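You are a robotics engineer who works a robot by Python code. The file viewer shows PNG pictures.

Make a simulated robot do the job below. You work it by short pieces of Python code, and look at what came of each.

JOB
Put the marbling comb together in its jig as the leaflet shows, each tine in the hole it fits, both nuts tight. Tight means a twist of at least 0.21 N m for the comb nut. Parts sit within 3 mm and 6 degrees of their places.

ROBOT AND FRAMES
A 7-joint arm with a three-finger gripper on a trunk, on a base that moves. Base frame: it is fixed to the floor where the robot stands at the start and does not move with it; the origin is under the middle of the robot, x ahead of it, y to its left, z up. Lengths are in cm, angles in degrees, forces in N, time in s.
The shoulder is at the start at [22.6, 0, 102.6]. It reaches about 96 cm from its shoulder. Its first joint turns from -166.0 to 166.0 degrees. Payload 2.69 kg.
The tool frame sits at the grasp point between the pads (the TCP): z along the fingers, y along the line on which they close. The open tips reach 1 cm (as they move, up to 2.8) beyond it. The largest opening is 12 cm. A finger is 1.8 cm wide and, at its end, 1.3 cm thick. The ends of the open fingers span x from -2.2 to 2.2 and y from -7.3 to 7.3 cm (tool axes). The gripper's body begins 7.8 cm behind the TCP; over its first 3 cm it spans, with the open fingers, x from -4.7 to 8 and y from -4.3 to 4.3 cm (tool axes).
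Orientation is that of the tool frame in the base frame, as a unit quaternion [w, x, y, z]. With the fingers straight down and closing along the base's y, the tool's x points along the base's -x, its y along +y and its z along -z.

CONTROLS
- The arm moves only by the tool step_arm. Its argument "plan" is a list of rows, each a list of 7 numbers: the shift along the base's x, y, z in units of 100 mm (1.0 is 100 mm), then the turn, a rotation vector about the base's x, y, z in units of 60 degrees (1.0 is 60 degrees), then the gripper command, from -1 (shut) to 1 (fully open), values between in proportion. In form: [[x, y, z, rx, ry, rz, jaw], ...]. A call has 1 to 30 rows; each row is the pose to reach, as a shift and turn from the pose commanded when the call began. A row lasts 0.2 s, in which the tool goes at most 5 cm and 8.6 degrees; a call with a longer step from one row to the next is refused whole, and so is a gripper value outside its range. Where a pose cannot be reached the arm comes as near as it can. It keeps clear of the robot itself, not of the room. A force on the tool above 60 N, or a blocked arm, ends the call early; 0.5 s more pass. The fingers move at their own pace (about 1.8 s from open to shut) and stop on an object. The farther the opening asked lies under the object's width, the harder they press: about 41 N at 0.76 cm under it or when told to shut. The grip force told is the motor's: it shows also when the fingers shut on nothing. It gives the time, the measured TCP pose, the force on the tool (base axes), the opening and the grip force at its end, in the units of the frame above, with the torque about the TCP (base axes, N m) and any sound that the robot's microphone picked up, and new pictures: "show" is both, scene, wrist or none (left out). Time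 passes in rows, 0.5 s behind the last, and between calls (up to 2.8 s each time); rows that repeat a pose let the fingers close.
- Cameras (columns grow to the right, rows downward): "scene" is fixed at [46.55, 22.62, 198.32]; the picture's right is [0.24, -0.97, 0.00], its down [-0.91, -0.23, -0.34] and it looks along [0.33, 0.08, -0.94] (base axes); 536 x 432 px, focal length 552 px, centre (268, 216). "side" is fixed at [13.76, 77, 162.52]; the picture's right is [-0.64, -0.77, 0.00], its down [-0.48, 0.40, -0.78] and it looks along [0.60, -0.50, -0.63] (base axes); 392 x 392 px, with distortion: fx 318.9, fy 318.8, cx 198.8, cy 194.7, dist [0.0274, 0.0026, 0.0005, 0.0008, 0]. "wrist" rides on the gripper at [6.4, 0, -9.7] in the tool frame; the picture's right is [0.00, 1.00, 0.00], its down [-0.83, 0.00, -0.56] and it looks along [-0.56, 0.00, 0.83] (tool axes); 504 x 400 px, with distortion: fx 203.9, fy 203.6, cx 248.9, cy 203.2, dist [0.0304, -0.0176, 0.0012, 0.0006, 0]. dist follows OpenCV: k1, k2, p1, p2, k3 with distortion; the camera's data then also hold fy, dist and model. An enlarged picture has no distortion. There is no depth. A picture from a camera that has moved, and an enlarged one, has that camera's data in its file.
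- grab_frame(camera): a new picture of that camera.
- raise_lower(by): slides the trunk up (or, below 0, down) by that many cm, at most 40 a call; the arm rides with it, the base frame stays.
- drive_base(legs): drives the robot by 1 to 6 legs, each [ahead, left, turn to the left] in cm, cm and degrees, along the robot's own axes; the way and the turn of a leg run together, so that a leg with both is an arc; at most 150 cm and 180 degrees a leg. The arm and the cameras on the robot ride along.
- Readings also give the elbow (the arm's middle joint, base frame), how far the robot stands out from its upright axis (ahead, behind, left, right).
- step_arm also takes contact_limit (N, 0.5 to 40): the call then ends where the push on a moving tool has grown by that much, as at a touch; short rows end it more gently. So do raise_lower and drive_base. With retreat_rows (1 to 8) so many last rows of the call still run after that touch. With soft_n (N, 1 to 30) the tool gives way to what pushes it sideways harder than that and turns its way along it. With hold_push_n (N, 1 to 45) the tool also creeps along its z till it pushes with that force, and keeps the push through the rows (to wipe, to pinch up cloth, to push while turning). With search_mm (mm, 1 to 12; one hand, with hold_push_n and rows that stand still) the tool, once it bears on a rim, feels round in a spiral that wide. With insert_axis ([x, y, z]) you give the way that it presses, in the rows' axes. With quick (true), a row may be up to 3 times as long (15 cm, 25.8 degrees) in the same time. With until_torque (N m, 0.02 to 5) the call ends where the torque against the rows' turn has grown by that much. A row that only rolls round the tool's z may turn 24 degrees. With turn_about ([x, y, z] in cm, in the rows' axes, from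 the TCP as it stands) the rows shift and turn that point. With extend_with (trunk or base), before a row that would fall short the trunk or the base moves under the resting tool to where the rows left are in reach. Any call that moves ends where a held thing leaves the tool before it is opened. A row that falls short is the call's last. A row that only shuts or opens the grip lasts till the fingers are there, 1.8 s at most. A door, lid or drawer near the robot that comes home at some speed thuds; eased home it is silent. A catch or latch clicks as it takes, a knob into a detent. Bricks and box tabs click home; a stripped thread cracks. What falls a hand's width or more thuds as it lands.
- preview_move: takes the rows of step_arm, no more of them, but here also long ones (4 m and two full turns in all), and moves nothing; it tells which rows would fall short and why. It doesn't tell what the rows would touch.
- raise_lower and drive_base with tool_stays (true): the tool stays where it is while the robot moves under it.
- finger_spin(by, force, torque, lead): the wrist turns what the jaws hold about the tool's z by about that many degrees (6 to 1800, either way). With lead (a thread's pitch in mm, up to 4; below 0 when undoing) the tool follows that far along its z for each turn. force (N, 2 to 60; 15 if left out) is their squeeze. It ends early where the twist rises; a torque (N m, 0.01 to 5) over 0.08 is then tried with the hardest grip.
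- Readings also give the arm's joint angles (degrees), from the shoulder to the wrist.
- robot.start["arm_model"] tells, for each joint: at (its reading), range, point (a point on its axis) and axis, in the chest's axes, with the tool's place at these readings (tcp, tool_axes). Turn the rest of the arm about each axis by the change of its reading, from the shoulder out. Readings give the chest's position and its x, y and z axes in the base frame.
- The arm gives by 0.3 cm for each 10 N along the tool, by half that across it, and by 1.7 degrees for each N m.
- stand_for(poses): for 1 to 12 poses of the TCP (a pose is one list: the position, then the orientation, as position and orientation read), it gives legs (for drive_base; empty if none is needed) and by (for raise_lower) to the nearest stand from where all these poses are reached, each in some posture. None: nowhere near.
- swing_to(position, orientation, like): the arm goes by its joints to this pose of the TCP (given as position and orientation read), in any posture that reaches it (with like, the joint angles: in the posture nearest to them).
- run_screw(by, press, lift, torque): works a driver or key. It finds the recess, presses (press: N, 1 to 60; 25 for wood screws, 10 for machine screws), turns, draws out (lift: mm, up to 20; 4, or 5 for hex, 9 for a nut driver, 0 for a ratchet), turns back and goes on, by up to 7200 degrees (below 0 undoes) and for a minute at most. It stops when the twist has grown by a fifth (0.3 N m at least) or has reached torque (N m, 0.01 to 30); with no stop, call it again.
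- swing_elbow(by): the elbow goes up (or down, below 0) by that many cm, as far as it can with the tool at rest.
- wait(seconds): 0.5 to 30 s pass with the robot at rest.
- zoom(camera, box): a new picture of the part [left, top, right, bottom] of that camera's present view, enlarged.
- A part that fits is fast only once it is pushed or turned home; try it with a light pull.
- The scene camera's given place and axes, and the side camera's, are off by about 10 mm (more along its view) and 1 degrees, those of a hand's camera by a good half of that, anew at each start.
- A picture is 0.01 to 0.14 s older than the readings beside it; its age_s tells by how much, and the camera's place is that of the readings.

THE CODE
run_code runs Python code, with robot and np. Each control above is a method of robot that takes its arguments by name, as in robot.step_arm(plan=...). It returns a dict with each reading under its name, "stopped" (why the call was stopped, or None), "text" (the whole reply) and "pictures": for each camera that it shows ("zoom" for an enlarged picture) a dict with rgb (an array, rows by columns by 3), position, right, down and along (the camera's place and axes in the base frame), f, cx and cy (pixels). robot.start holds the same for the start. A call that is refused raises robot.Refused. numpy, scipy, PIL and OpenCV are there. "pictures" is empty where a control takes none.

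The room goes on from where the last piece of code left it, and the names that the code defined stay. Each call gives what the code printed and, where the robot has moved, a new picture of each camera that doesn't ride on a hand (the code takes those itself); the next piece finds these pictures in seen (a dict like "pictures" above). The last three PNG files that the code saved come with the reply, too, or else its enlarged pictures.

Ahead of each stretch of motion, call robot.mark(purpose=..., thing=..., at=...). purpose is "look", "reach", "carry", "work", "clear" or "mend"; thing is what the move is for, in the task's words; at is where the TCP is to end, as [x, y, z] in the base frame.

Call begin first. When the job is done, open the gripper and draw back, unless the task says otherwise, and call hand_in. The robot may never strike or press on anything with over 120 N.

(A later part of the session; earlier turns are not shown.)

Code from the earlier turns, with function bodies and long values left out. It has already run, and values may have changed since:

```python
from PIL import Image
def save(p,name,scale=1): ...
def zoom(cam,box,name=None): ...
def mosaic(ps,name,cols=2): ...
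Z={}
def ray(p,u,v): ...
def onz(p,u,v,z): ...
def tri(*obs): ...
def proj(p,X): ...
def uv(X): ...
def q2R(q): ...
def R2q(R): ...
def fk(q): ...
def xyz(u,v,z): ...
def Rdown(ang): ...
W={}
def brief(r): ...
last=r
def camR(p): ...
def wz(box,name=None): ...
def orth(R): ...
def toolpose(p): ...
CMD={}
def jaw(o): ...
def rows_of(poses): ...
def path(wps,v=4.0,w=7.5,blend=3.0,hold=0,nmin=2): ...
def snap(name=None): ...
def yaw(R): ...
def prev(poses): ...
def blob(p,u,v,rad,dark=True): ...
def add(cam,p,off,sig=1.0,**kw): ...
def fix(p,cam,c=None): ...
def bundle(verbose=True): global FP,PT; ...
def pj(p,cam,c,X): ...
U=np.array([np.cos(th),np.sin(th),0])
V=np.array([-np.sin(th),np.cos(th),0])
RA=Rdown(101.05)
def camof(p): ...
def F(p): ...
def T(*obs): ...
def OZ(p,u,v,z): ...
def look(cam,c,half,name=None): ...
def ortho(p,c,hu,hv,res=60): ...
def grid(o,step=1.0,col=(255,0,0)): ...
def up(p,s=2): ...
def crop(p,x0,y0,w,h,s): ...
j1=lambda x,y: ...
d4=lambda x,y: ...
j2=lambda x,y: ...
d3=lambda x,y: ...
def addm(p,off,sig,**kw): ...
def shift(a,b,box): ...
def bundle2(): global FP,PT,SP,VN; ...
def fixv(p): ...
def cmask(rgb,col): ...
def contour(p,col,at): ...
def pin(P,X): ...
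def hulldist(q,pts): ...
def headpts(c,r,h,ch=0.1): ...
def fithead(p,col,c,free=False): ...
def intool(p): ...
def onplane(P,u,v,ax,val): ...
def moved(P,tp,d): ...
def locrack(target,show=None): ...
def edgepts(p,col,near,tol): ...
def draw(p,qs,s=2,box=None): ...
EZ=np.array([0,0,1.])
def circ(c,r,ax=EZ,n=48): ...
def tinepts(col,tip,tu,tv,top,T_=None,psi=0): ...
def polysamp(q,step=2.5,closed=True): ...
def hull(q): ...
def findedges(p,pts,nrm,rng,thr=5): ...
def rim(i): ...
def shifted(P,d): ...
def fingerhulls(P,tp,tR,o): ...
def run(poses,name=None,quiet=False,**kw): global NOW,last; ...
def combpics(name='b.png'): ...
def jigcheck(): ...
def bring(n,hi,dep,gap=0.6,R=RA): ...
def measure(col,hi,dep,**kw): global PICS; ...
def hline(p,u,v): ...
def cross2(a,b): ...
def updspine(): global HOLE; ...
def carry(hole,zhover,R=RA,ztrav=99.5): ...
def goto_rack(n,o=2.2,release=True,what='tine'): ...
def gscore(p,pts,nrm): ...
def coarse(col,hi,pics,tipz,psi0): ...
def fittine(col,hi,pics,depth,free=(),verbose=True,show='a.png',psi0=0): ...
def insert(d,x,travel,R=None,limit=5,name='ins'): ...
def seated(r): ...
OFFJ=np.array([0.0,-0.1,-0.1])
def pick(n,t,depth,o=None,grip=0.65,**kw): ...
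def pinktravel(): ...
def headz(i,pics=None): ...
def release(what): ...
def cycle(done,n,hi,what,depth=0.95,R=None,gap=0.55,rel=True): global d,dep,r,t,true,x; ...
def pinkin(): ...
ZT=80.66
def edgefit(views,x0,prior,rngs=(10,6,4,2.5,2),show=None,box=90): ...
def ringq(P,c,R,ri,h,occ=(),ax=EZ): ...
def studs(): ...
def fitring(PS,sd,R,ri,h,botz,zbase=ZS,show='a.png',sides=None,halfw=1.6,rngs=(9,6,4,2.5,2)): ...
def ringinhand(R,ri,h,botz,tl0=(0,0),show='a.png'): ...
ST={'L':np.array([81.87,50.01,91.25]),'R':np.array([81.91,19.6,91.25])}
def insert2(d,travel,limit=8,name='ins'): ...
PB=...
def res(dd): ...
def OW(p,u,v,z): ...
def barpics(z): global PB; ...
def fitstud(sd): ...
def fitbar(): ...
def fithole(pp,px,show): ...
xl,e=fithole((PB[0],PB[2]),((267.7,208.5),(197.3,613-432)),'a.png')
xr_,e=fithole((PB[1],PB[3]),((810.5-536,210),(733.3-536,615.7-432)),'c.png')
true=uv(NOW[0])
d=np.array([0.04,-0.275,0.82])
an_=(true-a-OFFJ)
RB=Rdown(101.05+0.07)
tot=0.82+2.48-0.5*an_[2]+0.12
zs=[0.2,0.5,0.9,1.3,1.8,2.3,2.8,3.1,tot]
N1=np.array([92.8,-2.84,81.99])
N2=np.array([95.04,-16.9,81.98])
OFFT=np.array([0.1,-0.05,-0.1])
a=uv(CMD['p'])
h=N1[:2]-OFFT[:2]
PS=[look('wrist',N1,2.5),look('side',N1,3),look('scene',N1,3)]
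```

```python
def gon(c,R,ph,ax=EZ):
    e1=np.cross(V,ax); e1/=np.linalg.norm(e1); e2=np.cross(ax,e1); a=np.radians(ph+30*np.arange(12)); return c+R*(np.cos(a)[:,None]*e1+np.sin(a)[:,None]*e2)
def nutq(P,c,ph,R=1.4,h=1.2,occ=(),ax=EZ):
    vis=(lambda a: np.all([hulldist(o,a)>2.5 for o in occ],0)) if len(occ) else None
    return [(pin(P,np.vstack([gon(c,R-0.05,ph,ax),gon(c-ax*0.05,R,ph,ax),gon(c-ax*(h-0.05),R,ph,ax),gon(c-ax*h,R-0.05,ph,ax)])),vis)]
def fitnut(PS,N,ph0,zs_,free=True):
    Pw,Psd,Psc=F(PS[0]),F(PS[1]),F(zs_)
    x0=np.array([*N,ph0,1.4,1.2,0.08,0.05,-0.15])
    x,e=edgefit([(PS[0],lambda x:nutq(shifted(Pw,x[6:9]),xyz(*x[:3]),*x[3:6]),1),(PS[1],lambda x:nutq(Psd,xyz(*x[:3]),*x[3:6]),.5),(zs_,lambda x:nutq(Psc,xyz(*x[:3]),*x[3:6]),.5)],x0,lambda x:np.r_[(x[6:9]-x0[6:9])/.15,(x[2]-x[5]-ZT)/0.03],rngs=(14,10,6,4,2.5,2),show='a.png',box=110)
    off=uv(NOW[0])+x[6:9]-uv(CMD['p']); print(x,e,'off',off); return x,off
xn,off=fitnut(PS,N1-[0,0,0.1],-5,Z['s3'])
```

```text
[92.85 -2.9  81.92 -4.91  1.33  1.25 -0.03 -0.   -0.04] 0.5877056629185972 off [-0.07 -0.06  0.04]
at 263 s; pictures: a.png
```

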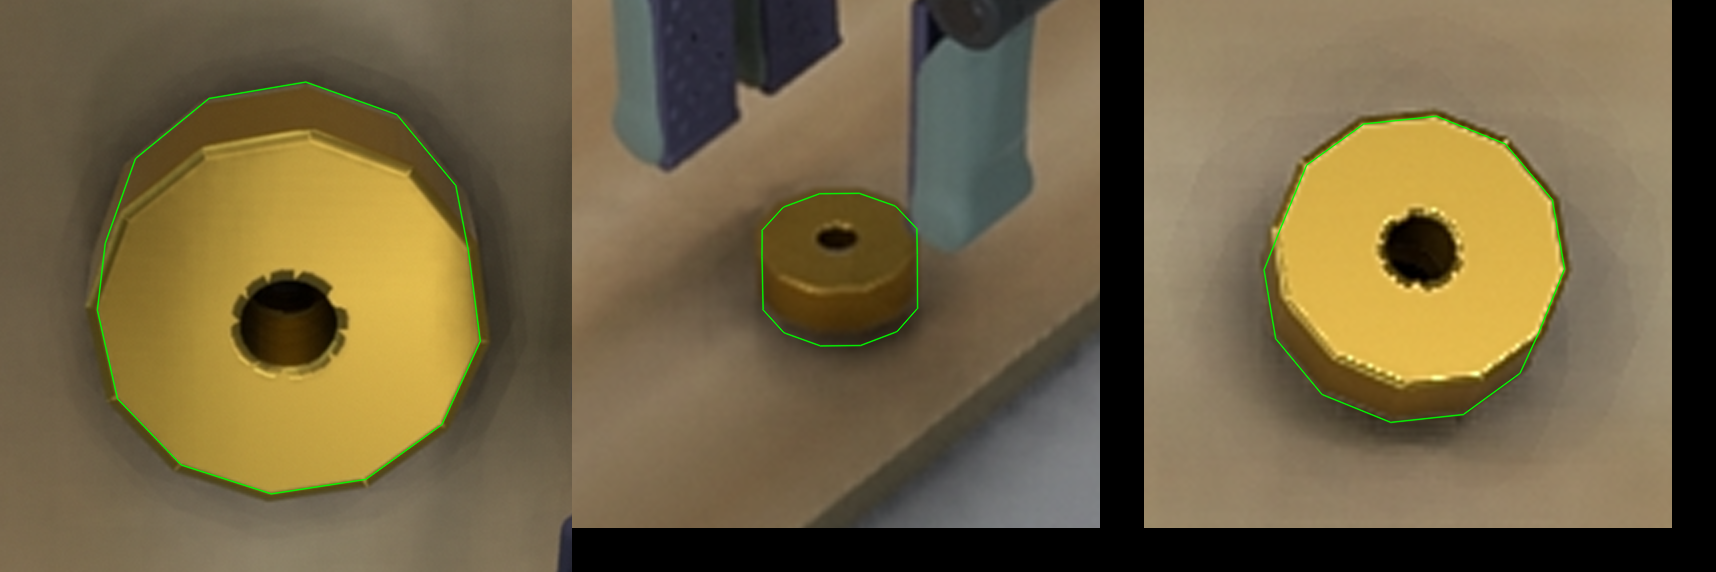

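```python
RN=Rdown(101.05+10)
tg=np.array([92.82,-2.87,83.8])-[0.02,-0.05,-0.04]
ps=path([(xyz(*tg[:2],tg[2]+1.3),RN,3.9),(xyz(*tg),RN,3.9)],v=1.8,blend=0.8,hold=1)
r=run(ps+[(ps[-1][0],RN,2.1)],'grip'); assert 2.5<r['opening']<2.95
for sd in 'LR': x_=fitstud(sd); print(sd,x_,ST[sd]); ST[sd]=np.r_[x_[:2],91.27]
ZB=89.68
robot.mark(purpose='carry',thing='comb nut',at=list(map(float,xyz(*ST['L'][:2],94.3))))
a=uv(CMD['p']); h=ST['L'][:2]-OFFJ[:2]
r=run(path([(xyz(a[0],a[1],89),RN,None),(xyz(89,20,96),RA,None),(xyz(87,45,98.5),RA,None),(xyz(*h,98),RA,None),(xyz(*h,95.0),RA,None)],v=4.2,blend=2.2),'over')
c_=ST['L']+[0,0,0.5]; PS=[look('wrist',c_,2.5),look('side',c_,3),look('scene',c_,3)]; mosaic(PS,'b.png',3)
```

```text
[grip] t 265.5 goal [92.8  -2.82 83.84] cam [92.71 -2.95 84.01] read [92.86 -2.87 83.86] rot err [-0.15  0.11 -0.26] F [-0.4, 0.2, 0.0] T [-0.02, -0.01, 0.01] open 2.66 grip 23.5 stop None
    ['mean force: [-0.17, -0.08, 0.22]']
L [81.82 50.02 91.3 ] [81.84 50.02 91.29]
R [81.85 19.63 91.26] [81.88 19.63 91.25]
[over] t 269.3 goal [81.82 50.12 95.  ] cam [81.98 49.78 94.99] read [82.   49.71 95.12] rot err [0.03 0.13 0.18] F [-0.3, -0.2, -0.8] T [0.03, 0.02, -0.03] open 2.66 grip 23.8 stop None
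at 269 s; pictures: scene, side, b.png
```

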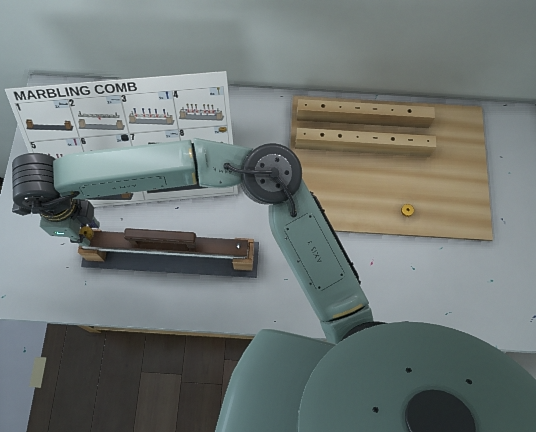

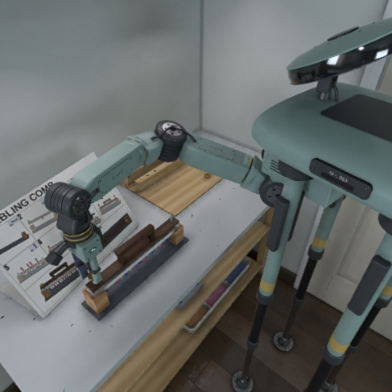

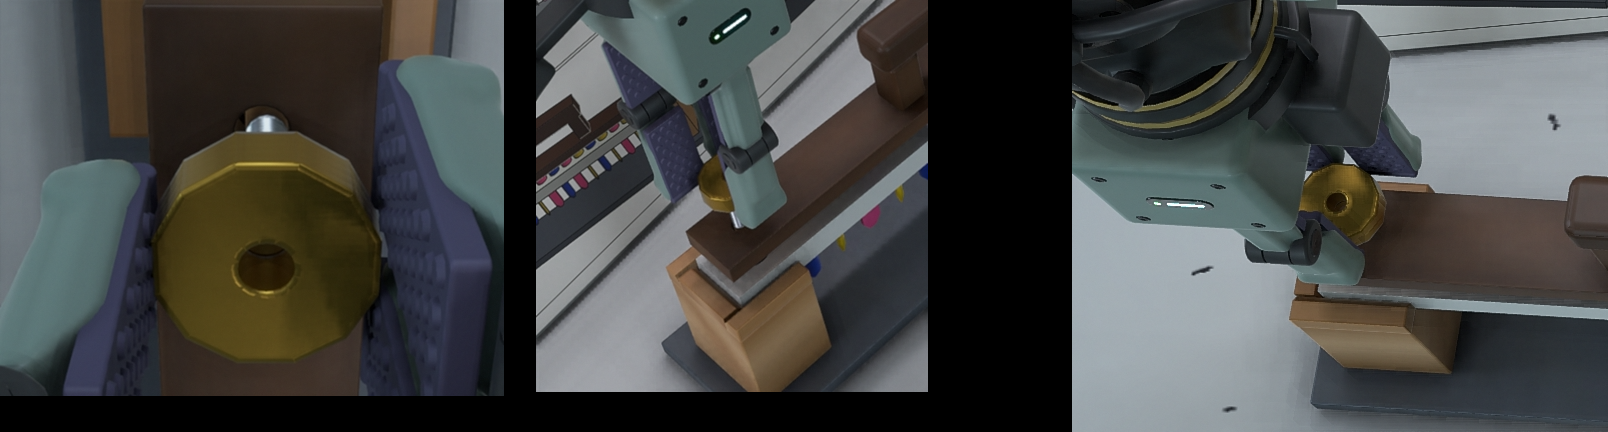

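```python
def fitnutstud(PS,sd,botz=3.2,ph0=15,show='a.png',rngs=(12,8,5,3,2.5,2),cz=None):
    tp,tR=toolpose(PS[0]); Pp=[F(p) for p in PS]; h=1.2; c0=uv(tp+tR@np.array([0,0.0,botz-h])); S_=ST[sd]; sg=1 if sd=='L' else -1
    cpics=(Z['c1'],Z['c3']) if sd=='L' else (Z['c2'],Z['c4'])
    def rect(x): return np.array([xyz(S_[0]+x[9]+a*1.585,S_[1]+x[10]+sg*b,x[11]) for a in (-1,1) for b in (1.785,-6)])
    def barq(P,x,occ=()):
        r_=rect(x); far=pin(P,r_[[1,3]]); q=pin(P,r_) if P['position'][2]<150 else pin(P,np.vstack([r_,r_-[0,0,0.8]]))
        e=pin(P,xyz(S_[0],S_[1]-sg*4.5,x[11])); s0=pin(P,xyz(S_[0],S_[1],x[11]))
        return (q,lambda a:((a-e)@(s0-e)>0)&np.all([hulldist(o,a)>3 for o in occ]+[np.ones(len(a),bool)],0))
    def mk(k):
        def fn(x):
            P=shifted(Pp[k],x[3:6]) if k==0 else Pp[k]
            ax=EZ+np.radians(x[6])*U+np.radians(x[7])*V
            occ=fingerhulls(P,tp+xyz(*x[3:6]),tR,last['opening']-0.1)
            if k>0: occ=occ[:1]+[pin(P,np.array([tp+xyz(*x[3:6])+tR@np.array([a,b,c]) for a in (-1.1,1.1) for b in (-last['opening']/2+0.1,-last['opening']/2-2) for c in (-0.5,-8)])),pin(P,np.array([tp+tR@np.array([a,b,c]) for a in (-3,3) for b in (-3.6,3.6) for c in (-7.6,-14)]))]
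            out=nutq(P,xyz(*x[:3]),x[8],1.4,h,occ,ax); o2=occ+[out[0][0]]
            out.append((pin(P,circ(xyz(*x[:3]),x[12],ax)),out[0][1]))
            if k<2:
                st=pin(P,np.vstack([circ(xyz(S_[0],S_[1],ZB),0.3),circ(xyz(S_[0],S_[1],91.1),0.3)])); b=pin(P,xyz(S_[0],S_[1],ZB+0.1)); tq=pin(P,xyz(*S_))
                out.append((st,lambda a:((a-b)@(tq-b)>0)&np.all([hulldist(o,a)>3 for o in o2],0)))
            if k==0: out.append(barq(P,x,o2))
            return out
        return fn
    x0=np.r_[c0,0,0,0,0,0,ph0,-0.03,0.06,ZB,0.34]
    views=[(PS[k],mk(k),1 if k==0 else 0.5) for k in range(len(PS))]+[(p,(lambda P:lambda x:[barq(P,x)])(F(p)),0.3) for p in cpics]
    x,e=edgefit(views,x0,lambda x:np.r_[x[3:6]/[.2,.2,.12],(x[:3]-x[3:6]-c0)/[.15,.3,.2],x[6:8]/1.0,(x[8:]-x0[8:])/[5,.08,.08,.05,.05]],rngs=rngs,show=show,box=130)
    d=x[:3]-[0,0,h]-S_; true=uv(tp)+x[3:6]
    print('nut bottom - stud top',d,'tilt',x[6:8],'cam err',x[3:6],'true-cmd',true-uv(CMD['p']),'bottom in tool',tR.T@xyz(*(x[:3]-[0,0,h]-true)),'rest',x[8:],'res',round(e,2))
    return d,x,true
d,x,true=fitnutstud(PS,'L')
```

```text
nut bottom - stud top [ 0.03 -0.31  0.73] tilt [-1.72 -0.05] cam err [-0.14  0.28  0.67] true-cmd [ 0.02 -0.06  0.67] bottom in tool [-0.35  0.01  3.67] rest [15.71 -0.07  0.07 89.71  0.36] res 0.66
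at 269 s; pictures: none, as the robot has not moved
```

```python
im=Image.open('a.png'); print(im.size); im.resize((im.width*4//5,im.height*4//5)).save('e.png')
mosaic([crop(PS[0],130,90,280,290,3),crop(PS[2],210,140,130,130,6),crop(PS[1],140,130,130,130,6)],'f.png',3)
```

```text
(2028, 1352)
at 269 s; pictures: e.png
```

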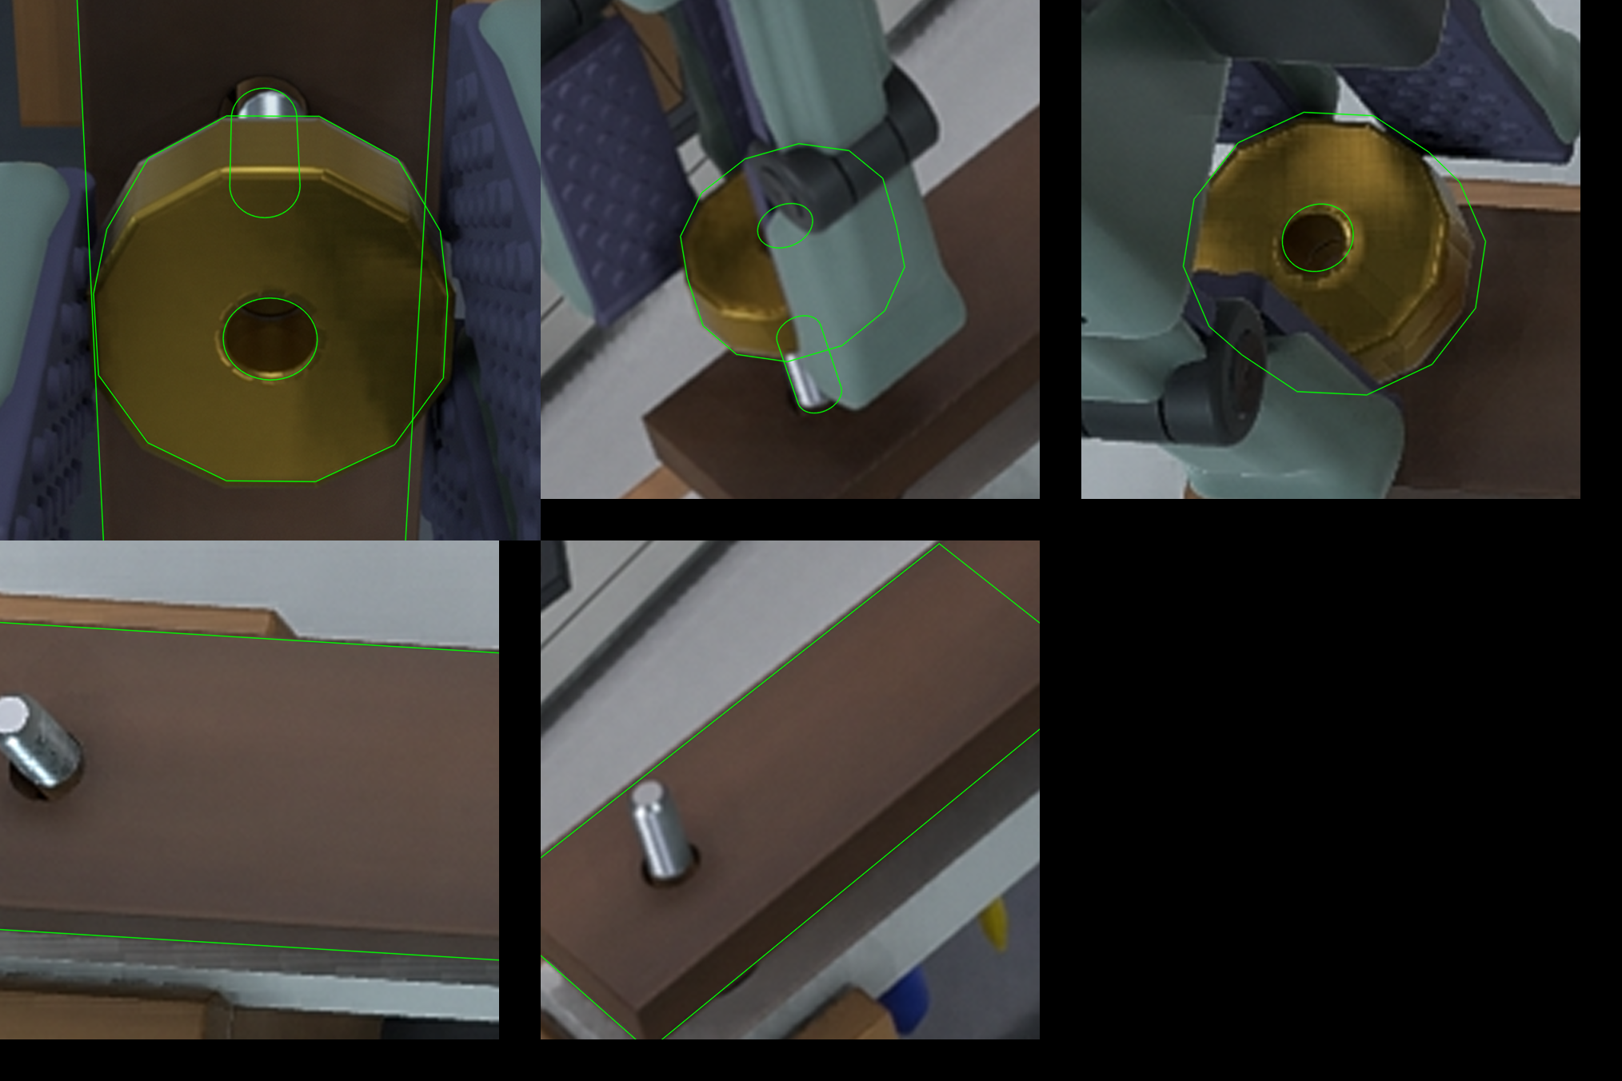

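```python
def fitnutstud(PS,sd,botz=3.2,ph0=15,show='a.png',rngs=(9,6,4,3,2.5,2),dims=(1.345,1.2,1.53),sdd=0.05):
    tp,tR=toolpose(PS[0]); Pp=[F(p) for p in PS]; c0=uv(tp+tR@np.array([0,0.0,botz-dims[1]])); S_=ST[sd]; sg=1 if sd=='L' else -1
    cpics=(Z['c1'],Z['c3']) if sd=='L' else (Z['c2'],Z['c4'])
    def rect(x): return np.array([xyz(S_[0]+x[9]+a*x[15],S_[1]+x[10]+sg*b,x[11]) for a in (-1,1) for b in (1.785,-6)])
    def barq(P,x,occ=()):
        r_=rect(x); q=pin(P,r_) if P['position'][2]<150 else pin(P,np.vstack([r_,r_-[0,0,0.8]]))
        e=pin(P,xyz(S_[0],S_[1]-sg*4.0,x[11])); s0=pin(P,xyz(S_[0],S_[1],x[11]))
        return (q,lambda a:((a-e)@(s0-e)>0)&np.all([hulldist(o,a)>3 for o in occ]+[np.ones(len(a),bool)],0))
    def mk(k):
        def fn(x):
            P=shifted(Pp[k],x[3:6]) if k==0 else Pp[k]
            ax=EZ+np.radians(x[6])*U+np.radians(x[7])*V
            occ=fingerhulls(P,tp+xyz(*x[3:6]),tR,last['opening']-0.1)
            if k>0: occ=occ[:1]+[pin(P,np.array([tp+xyz(*x[3:6])+tR@np.array([a,b,c]) for a in (-1.1,1.1) for b in (-last['opening']/2+0.1,-last['opening']/2-2) for c in (-0.5,-8)])),pin(P,np.array([tp+tR@np.array([a,b,c]) for a in (-3,3) for b in (-3.6,3.6) for c in (-7.6,-14)]))]
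            out=nutq(P,xyz(*x[:3]),x[8],x[13],x[14],occ,ax); o2=occ+[out[0][0]]
            out.append((pin(P,circ(xyz(*x[:3]),x[12],ax)),out[0][1]))
            if k<2:
                st=pin(P,np.vstack([circ(xyz(S_[0],S_[1],ZB),0.29),circ(xyz(S_[0],S_[1],91.1),0.29)])); b=pin(P,xyz(S_[0],S_[1],ZB+0.1)); tq=pin(P,xyz(*S_))
                out.append((st,lambda a:((a-b)@(tq-b)>0)&np.all([hulldist(o,a)>3 for o in o2],0)))
            if k==0: out.append(barq(P,x,o2))
            return out
        return fn
    x0=np.r_[c0,0,0,0,0,0,ph0,-0.03,0.06,ZB,0.38,dims]
    views=[(PS[k],mk(k),1 if k==0 else 0.5) for k in range(len(PS))]+[(p,(lambda P:lambda x:[barq(P,x)])(F(p)),0.3) for p in cpics]
    x,e=edgefit(views,x0,lambda x:np.tile(np.r_[x[3:6]/[.2,.2,.1],(x[:3]-x[3:6]-c0)/[.15,.3,.15],x[6:8]/0.7,(x[8:]-x0[8:])/[5,.08,.08,.05,.05,sdd,sdd,sdd]],4)*0.5,rngs=rngs,show=show,box=130)
    d=x[:3]-[0,0,x[14]]-S_; true=uv(tp)+x[3:6]
    print('nut bottom - stud top',d,'tilt',x[6:8],'cam err',x[3:6],'true-cmd',true-uv(CMD['p']),'bottom in tool',tR.T@xyz(*(x[:3]-[0,0,x[14]]-true)),'rest',x[8:],'res',round(e,2))
    if show: im=Image.open(show); im.crop((0,0,im.width,im.height//2)).resize((im.width*3//4,im.height*3//8)).save(show)
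    return d,x,true
d,x,true=fitnutstud(PS,'L')
```

```text
nut bottom - stud top [-0.03 -0.24  0.85] tilt [-0.66 -0.88] cam err [-0.2   0.15  0.28] true-cmd [-0.04 -0.19  0.28] bottom in tool [-0.15  0.02  3.16] rest [15.84 -0.06  0.06 89.71  0.34  1.41  0.99  1.62] res 0.4
at 269 s; pictures: a.png
```

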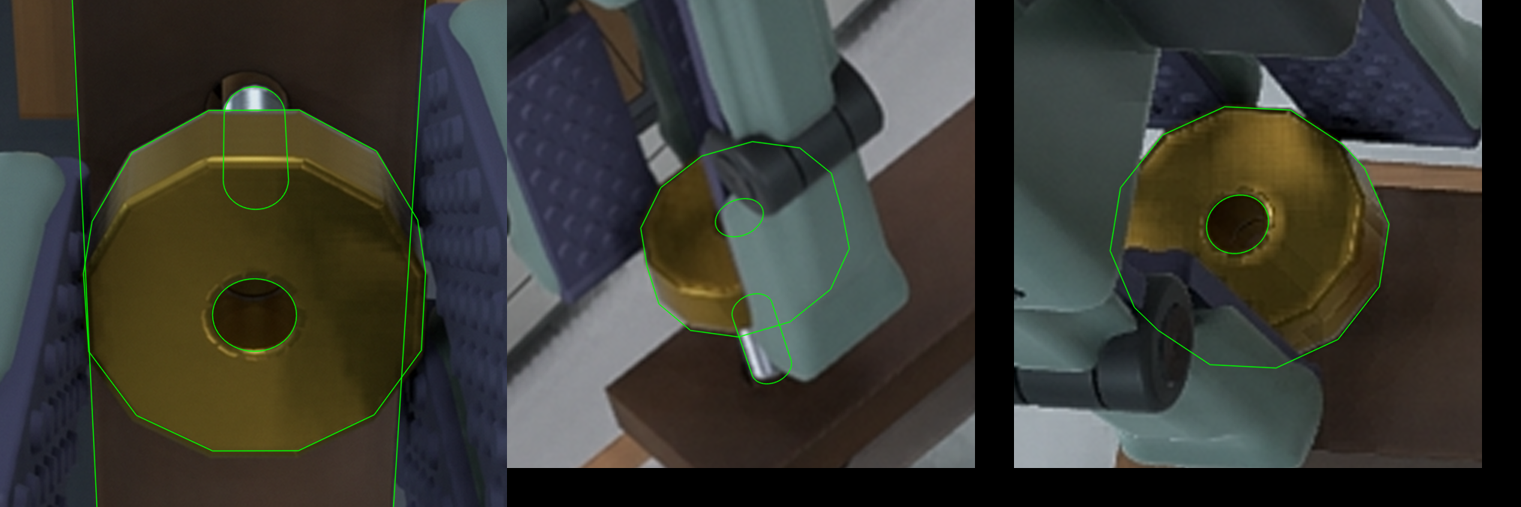

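```python
a=uv(CMD['p']); xy=a[:2]+[0.03,0.22]
r=run([(xyz(*xy,a[2]-z),RA,CMD['o']) for z in (0.1,0.3,0.5,0.65,0.8,0.95,1.1,1.25,1.4)],'ins',contact_limit=4)
print(last['text'])
c_=ST['L']+[0,0,0.0]; PS=[look('wrist',c_,2.5),look('side',c_,3),look('scene',c_,3)]; mosaic(PS,'b.png',3)
d,x,true=fitnutstud(PS,'L',botz=3.0,dims=(1.4,1.0,1.6),sdd=0.01)
```

```text
[ins] t 271.5 goal [81.85 50.34 93.6 ] cam [81.84 50.17 93.69] read [82.12 50.16 93.76] rot err [-0.12 -0.04  0.18] F [0.0, -2.3, -1.6] T [-0.04, 0.01, 0.01] open 2.66 grip 23.7 stop None
time: 271.5
position: [70.98, 64.97, 93.76]
orientation: [-0.001, 0.636, 0.772, 0.0]
contact_force: [0.0, -2.3, -1.6]
ft_torque: [-0.04, 0.01, 0.01]
opening: 2.66
grasp_force: 23.7
joint angles: [-37.6, 109.7, -92.2, 76.9, -70.3, 92.4, 13.1]
elbow: [82.85, 30.67, 114.85]
joints allow a turn about the tool's z of: [160.0, -180.0]
trunk travel left (down, up): [-60.4, 0.9]
robot x, y, heading: [35.06, 7.78, -0.3]
stands out: [54.6, 30.6, 66.3, 30.6]
chest position: [47.62, 7.53, 102.52]
chest axes: [[1.0, -0.0067, -0.0001], [0.0067, 1.0, 0.0], [0.0001, 0.0, 1.0]]
nut bottom - stud top [-0.    0.09 -0.58] tilt [-0.67 -0.46] cam err [-0.04  0.06  0.1 ] true-cmd [-0.05 -0.12  0.2 ] bottom in tool [-0.11  0.02  3.11] rest [15.66 -0.06  0.07 89.7   0.33  1.4   1.    1.62] res 0.33
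at 271 s; pictures: scene, side, b.png, a.png
```

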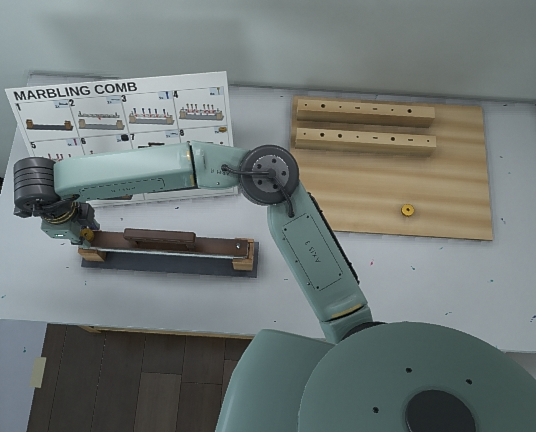

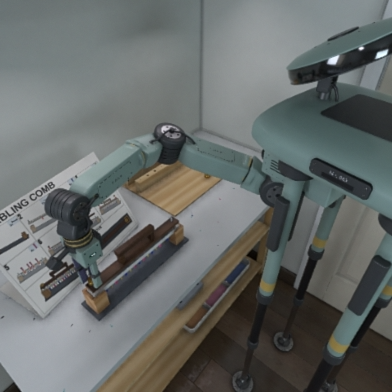

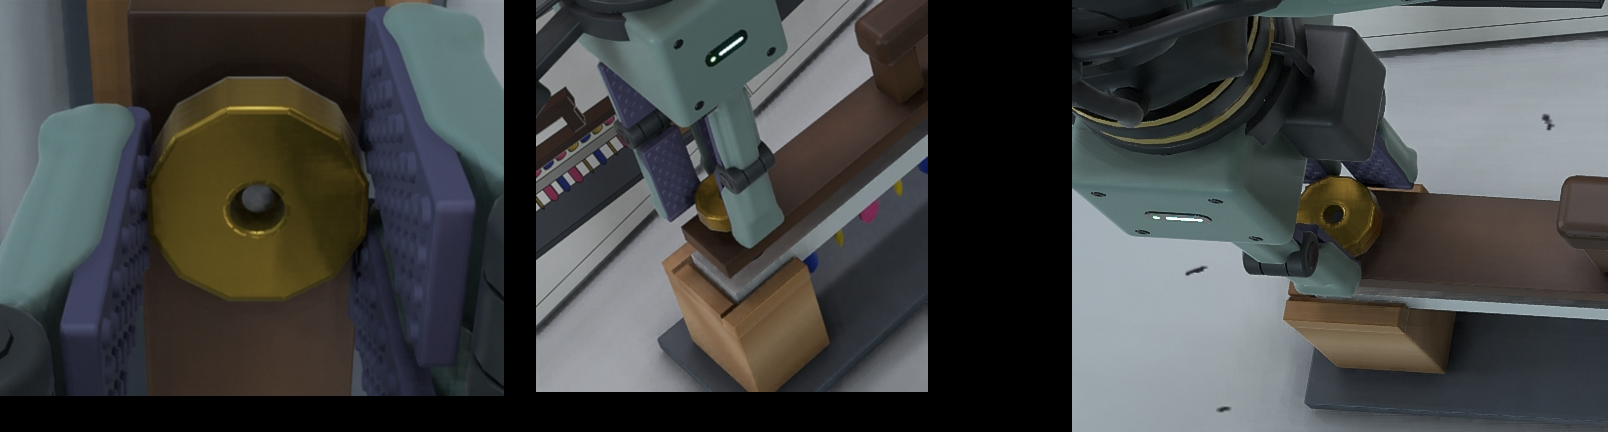

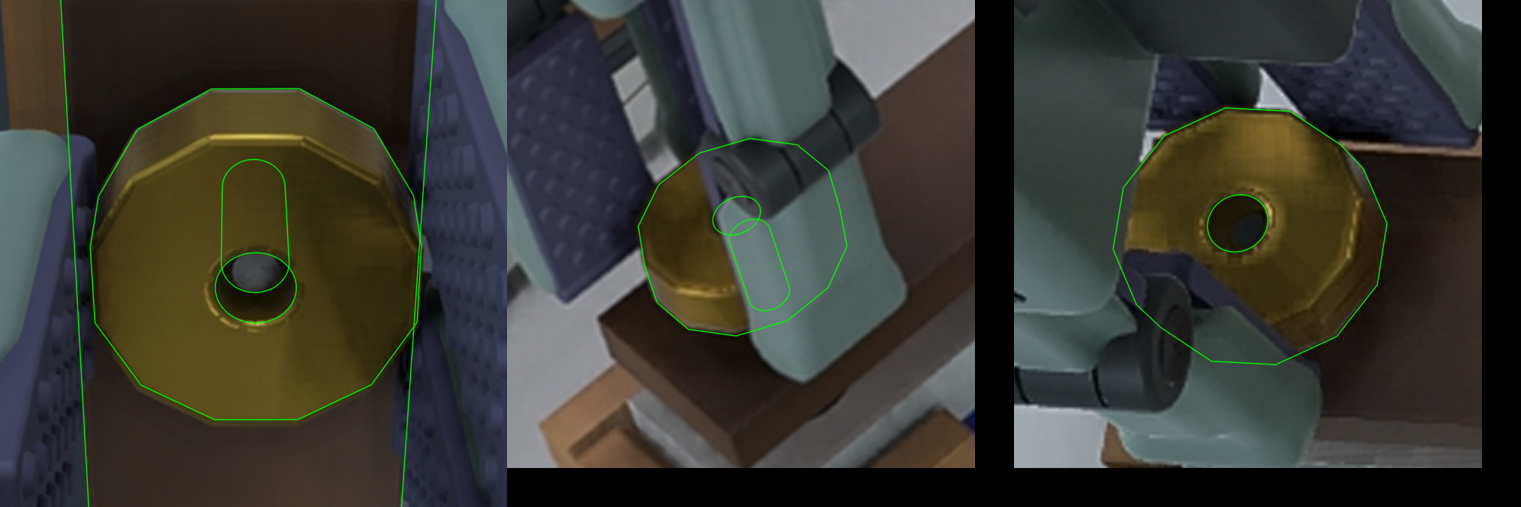

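```python
a=uv(CMD['p']); xy=a[:2]+[0.0,-0.07]
r=run([(xyz(*xy,a[2]-z),RA,CMD['o']) for z in (0.08,0.16,0.24,0.32,0.4,0.5,0.6)],'ins',contact_limit=4)
c_=ST['L']+[0,0,0.0]; PS=[look('wrist',c_,2.5),look('side',c_,3),look('scene',c_,3)]; mosaic(PS,'b.png',3)
d,x,true=fitnutstud(PS,'L',botz=3.1,dims=(1.4,1.0,1.6),sdd=0.01)
```

```text
[ins] t 273.2 goal [81.85 50.27 93.  ] cam [81.99 50.1  93.54] read [82.11 50.16 93.49] rot err [-0.04  0.02  0.22] F [0.5, 0.3, 0.3] T [-0.03, 0.03, 0.02] open 2.66 grip 24.0 stop stopped in row 6: the force on the tool changed by as much a
nut bottom - stud top [ 0.11  0.05 -0.91] tilt [-0.56 -0.46] cam err [-0.07 -0.09 -0.38] true-cmd [ 0.07 -0.26 -0.29] bottom in tool [0.06 0.01 2.8 ] rest [15.46 -0.07  0.07 89.71  0.33  1.36  0.99  1.62] res 0.44
at 273 s; pictures: scene, side, b.png, a.png
```

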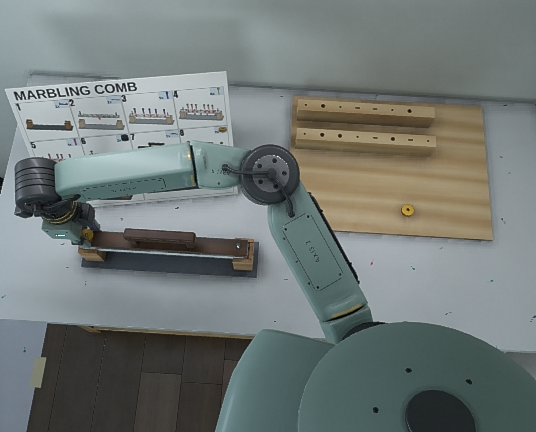

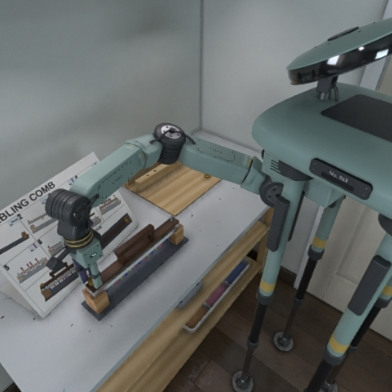

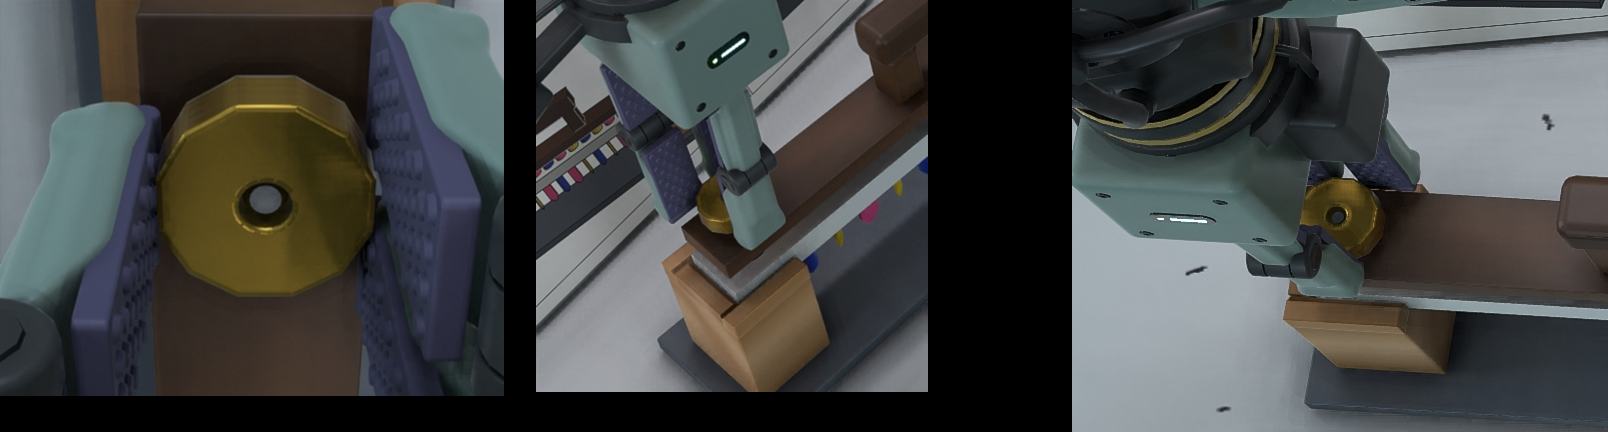

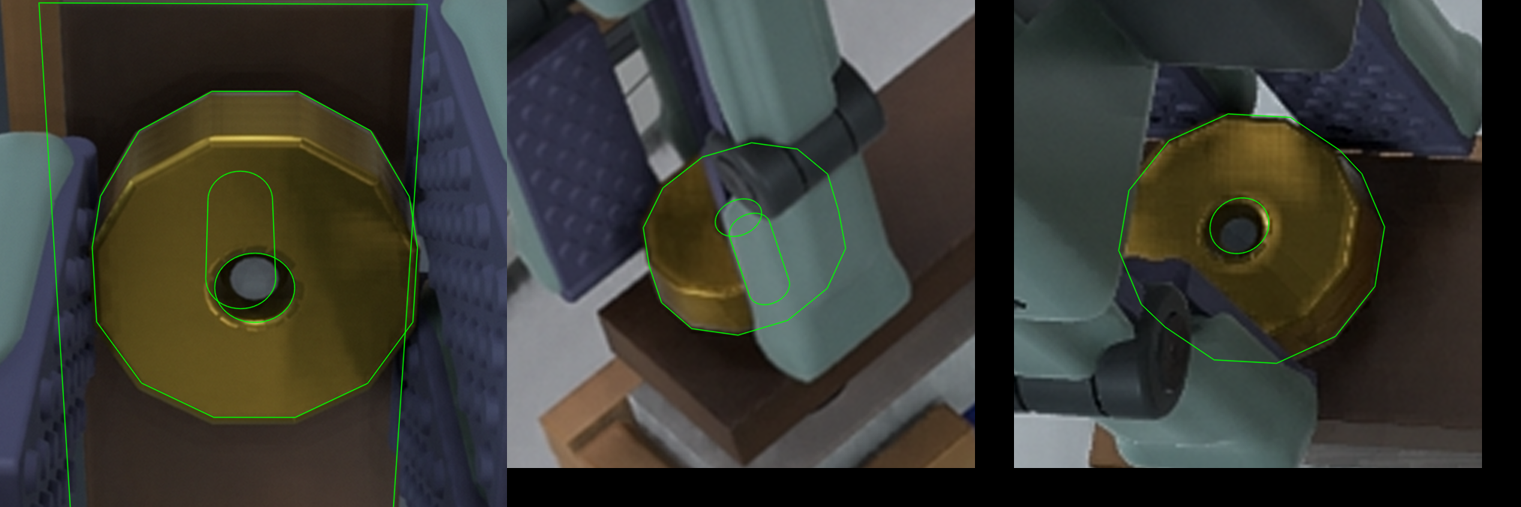

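```python
def spin(**kw):
    global last,NOW
    r=robot.finger_spin(**kw); last=r; p=snap('spin'); NOW=toolpose(p)
    print(r['text']); print('cam',uv(NOW[0]),'yaw',yaw(NOW[1]))
    return r
robot.mark(purpose='work',thing='comb nut',at=list(map(float,xyz(*ST['L'][:2],93.0))))
r=spin(by=1800,force=15,torque=0.3,lead=1.0)
c_=ST['L']+[0,0,-0.3]; PS=[look('wrist',c_,2.5),look('side',c_,3),look('scene',c_,3)]; mosaic(PS,'b.png',3)
```

```text
time: 340.8
position: [71.01, 64.81, 93.26]
orientation: [-0.004, 0.94, -0.34, 0.003]
contact_force: [0.3, 0.4, -0.3]
mean force: [0.03, 0.12, 0.12]
ft_torque: [0.0, -0.01, 0.0]
opening: 4.07
grasp_force: 0.1
joint angles: [-38.5, 117.9, -103.4, 77.9, -60.4, 84.1, 151.0]
elbow: [80.59, 29.98, 118.63]
trunk travel left (down, up): [-60.3, 1.0]
robot x, y, heading: [35.06, 7.78, -0.3]
stands out: [53.3, 30.6, 62.3, 30.6]
chest position: [47.61, 7.54, 102.52]
chest axes: [[1.0, -0.0066, 0.0], [0.0066, 1.0, 0.0], [0.0, 0.0, 1.0]]
fingers rolled: 1220.0
strokes: 8
cam [81.9  49.99 93.21] yaw -39.64029512158362
at 341 s; pictures: scene, side, b.png
```

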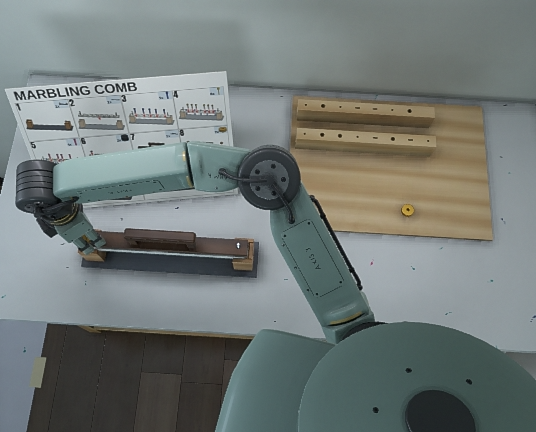

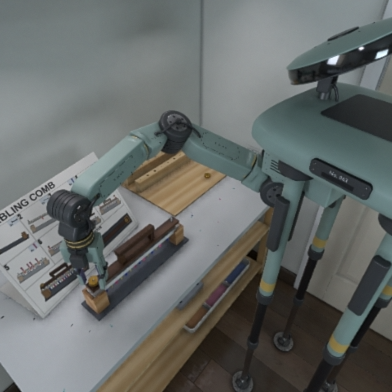

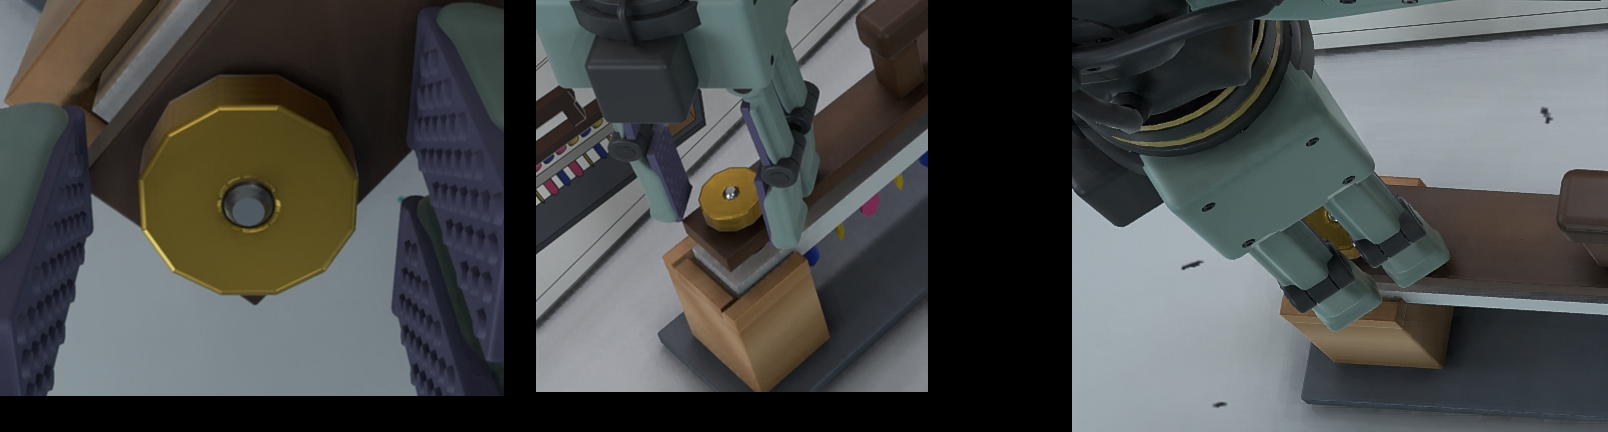

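```python
print({k:v for k,v in r.items() if k not in ('text','pictures')})
r=spin(by=1800,force=15,torque=0.3,lead=1.0)
c_=ST['L']+[0,0,-0.3]; PS=[look('wrist',c_,2.5),look('side',c_,3),look('scene',c_,3)]; mosaic(PS,'b.png',3)
```

```text
{'stopped': None, 'time': 340.8, 'position': [71.01, 64.81, 93.26], 'orientation': [-0.004, 0.94, -0.34, 0.003], 'contact_force': [0.3, 0.4, -0.3], 'mean force': [0.03, 0.12, 0.12], 'ft_torque': [0.0, -0.01, 0.0], 'opening': 4.07, 'grasp_force': 0.1, 'joint angles': [-38.5, 117.9, -103.4, 77.9, -60.4, 84.1, 151.0], 'elbow': [80.59, 29.98, 118.63], 'trunk travel left (down, up)': [-60.3, 1.0], 'robot x, y, heading': [35.06, 7.78, -0.3], 'stands out': [53.3, 30.6, 62.3, 30.6], 'chest position': [47.61, 7.54, 102.52], 'chest axes': [[1.0, -0.0066, 0.0], [0.0066, 1.0, 0.0], [0.0, 0.0, 1.0]], 'fingers rolled': 1220.0, 'strokes': 8}
time: 372.0
position: [71.09, 64.93, 93.08]
orientation: [0.001, 0.425, 0.905, 0.002]
contact_force: [0.2, 0.2, -0.5]
mean force: [-0.17, 0.1, -0.07]
ft_torque: [0.01, -0.03, 0.0]
opening: 4.07
grasp_force: 0.0
joint angles: [-37.1, 105.8, -88.0, 77.7, -75.1, 95.1, -14.3]
elbow: [83.45, 31.38, 112.42]
trunk travel left (down, up): [-60.3, 1.0]
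robot x, y, heading: [35.06, 7.78, -0.3]
stands out: [55.1, 30.6, 64.8, 30.6]
chest position: [47.61, 7.54, 102.52]
chest axes: [[1.0, -0.0066, 0.0], [0.0066, 1.0, 0.0], [0.0, 0.0, 1.0]]
fingers rolled: 232.0
strokes: 4
stopped: the twist at the wrist rose to the torque asked for
cam [81.97 50.05 92.96] yaw 129.9304928244828
at 372 s; pictures: scene, side, b.png
```

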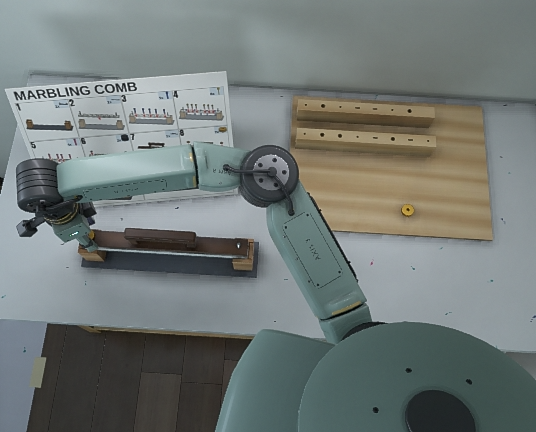

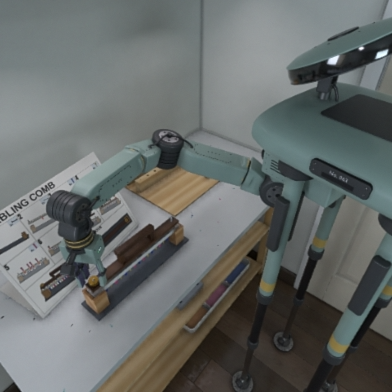

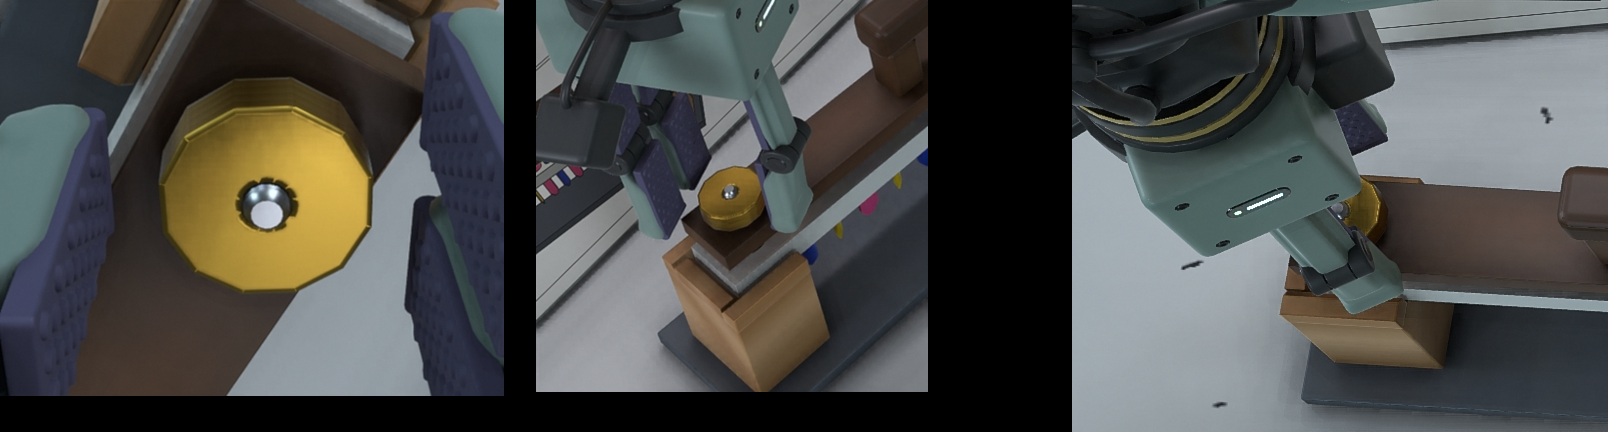

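```python
CMD['p']=xyz(81.92,50.15,93.05); CMD['R']=Rdown(129.9); CMD['o']=4.07
best=None
for ph in (0,7.5,15,22.5):
    P=F(W['w1h']); occ=fingerhulls(P,*toolpose(W['w1h']),5.2)
    xx,e=edgefit([(W['w1h'],lambda x:nutq(P,xyz(x[0],x[1],82.0),x[2],1.4,1.0,occ),1)],[N2[0],N2[1],ph],lambda x:(x[:2]-N2[:2])/.3,rngs=(8,5,3,2))
    print(xx,e)
    if best is None or e<best[1]: best=(xx,e)
ph2=best[0][2]; yw=(ph2+15+15)%30-15; print('yaw',yw); RN=Rdown(101.05+yw)
robot.mark(purpose='clear',thing='comb nut',at=list(map(float,xyz(81.9,50.15,99))))
a=uv(CMD['p']); h=N2[:2]-[0.03,-0.06]
robot.mark(purpose='reach',thing='comb nut',at=list(map(float,xyz(N2[0],N2[1],83.9))))
ps=path([(xyz(a[0],a[1],99.5),CMD['R'],4.07),(xyz(89,22,99.5),RA,3.9),(xyz(*h,92),RN,3.9),(xyz(*h,86.7),RN,3.9)],v=4.2,blend=2.2)
print(len(ps)); r=run(ps,'hov'); print(last['joint angles'],uv(last['elbow']))
combpics('c.png'); jigcheck()
PS=[look('wrist',N2,2.5),look('side',N2,3),look('scene',N2,3)]; mosaic(PS,'b.png',3)
```

```text
[ 94.99 -16.86  10.14] 0.3403396095053802
[ 94.99 -16.86  10.16] 0.35494622704162593
[ 94.99 -16.86  10.16] 0.3549868983264058
[ 94.99 -16.86  10.14] 0.34042153570774425
yaw -4.861029174772959
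21
[hov] t 376.6 goal [ 95.01 -16.84  86.7 ] cam [ 95.1  -16.81  86.8 ] read [ 95.34 -16.9   86.7 ] rot err [-0.07 -0.17  0.35] F [0.1, 0.3, -0.2] T [0.04, 0.04, -0.04] open 3.85 grip 0.1 stop None
[70.3, 94.8, -80.2, 123.7, -80.6, 95.3, -42.4] [ 66.81 -39.01 106.24]
jig shift px (30 px/cm) [-0.18 -1.21] [-0.18  1.26]
at 377 s; pictures: scene, side, c.png, b.png
```

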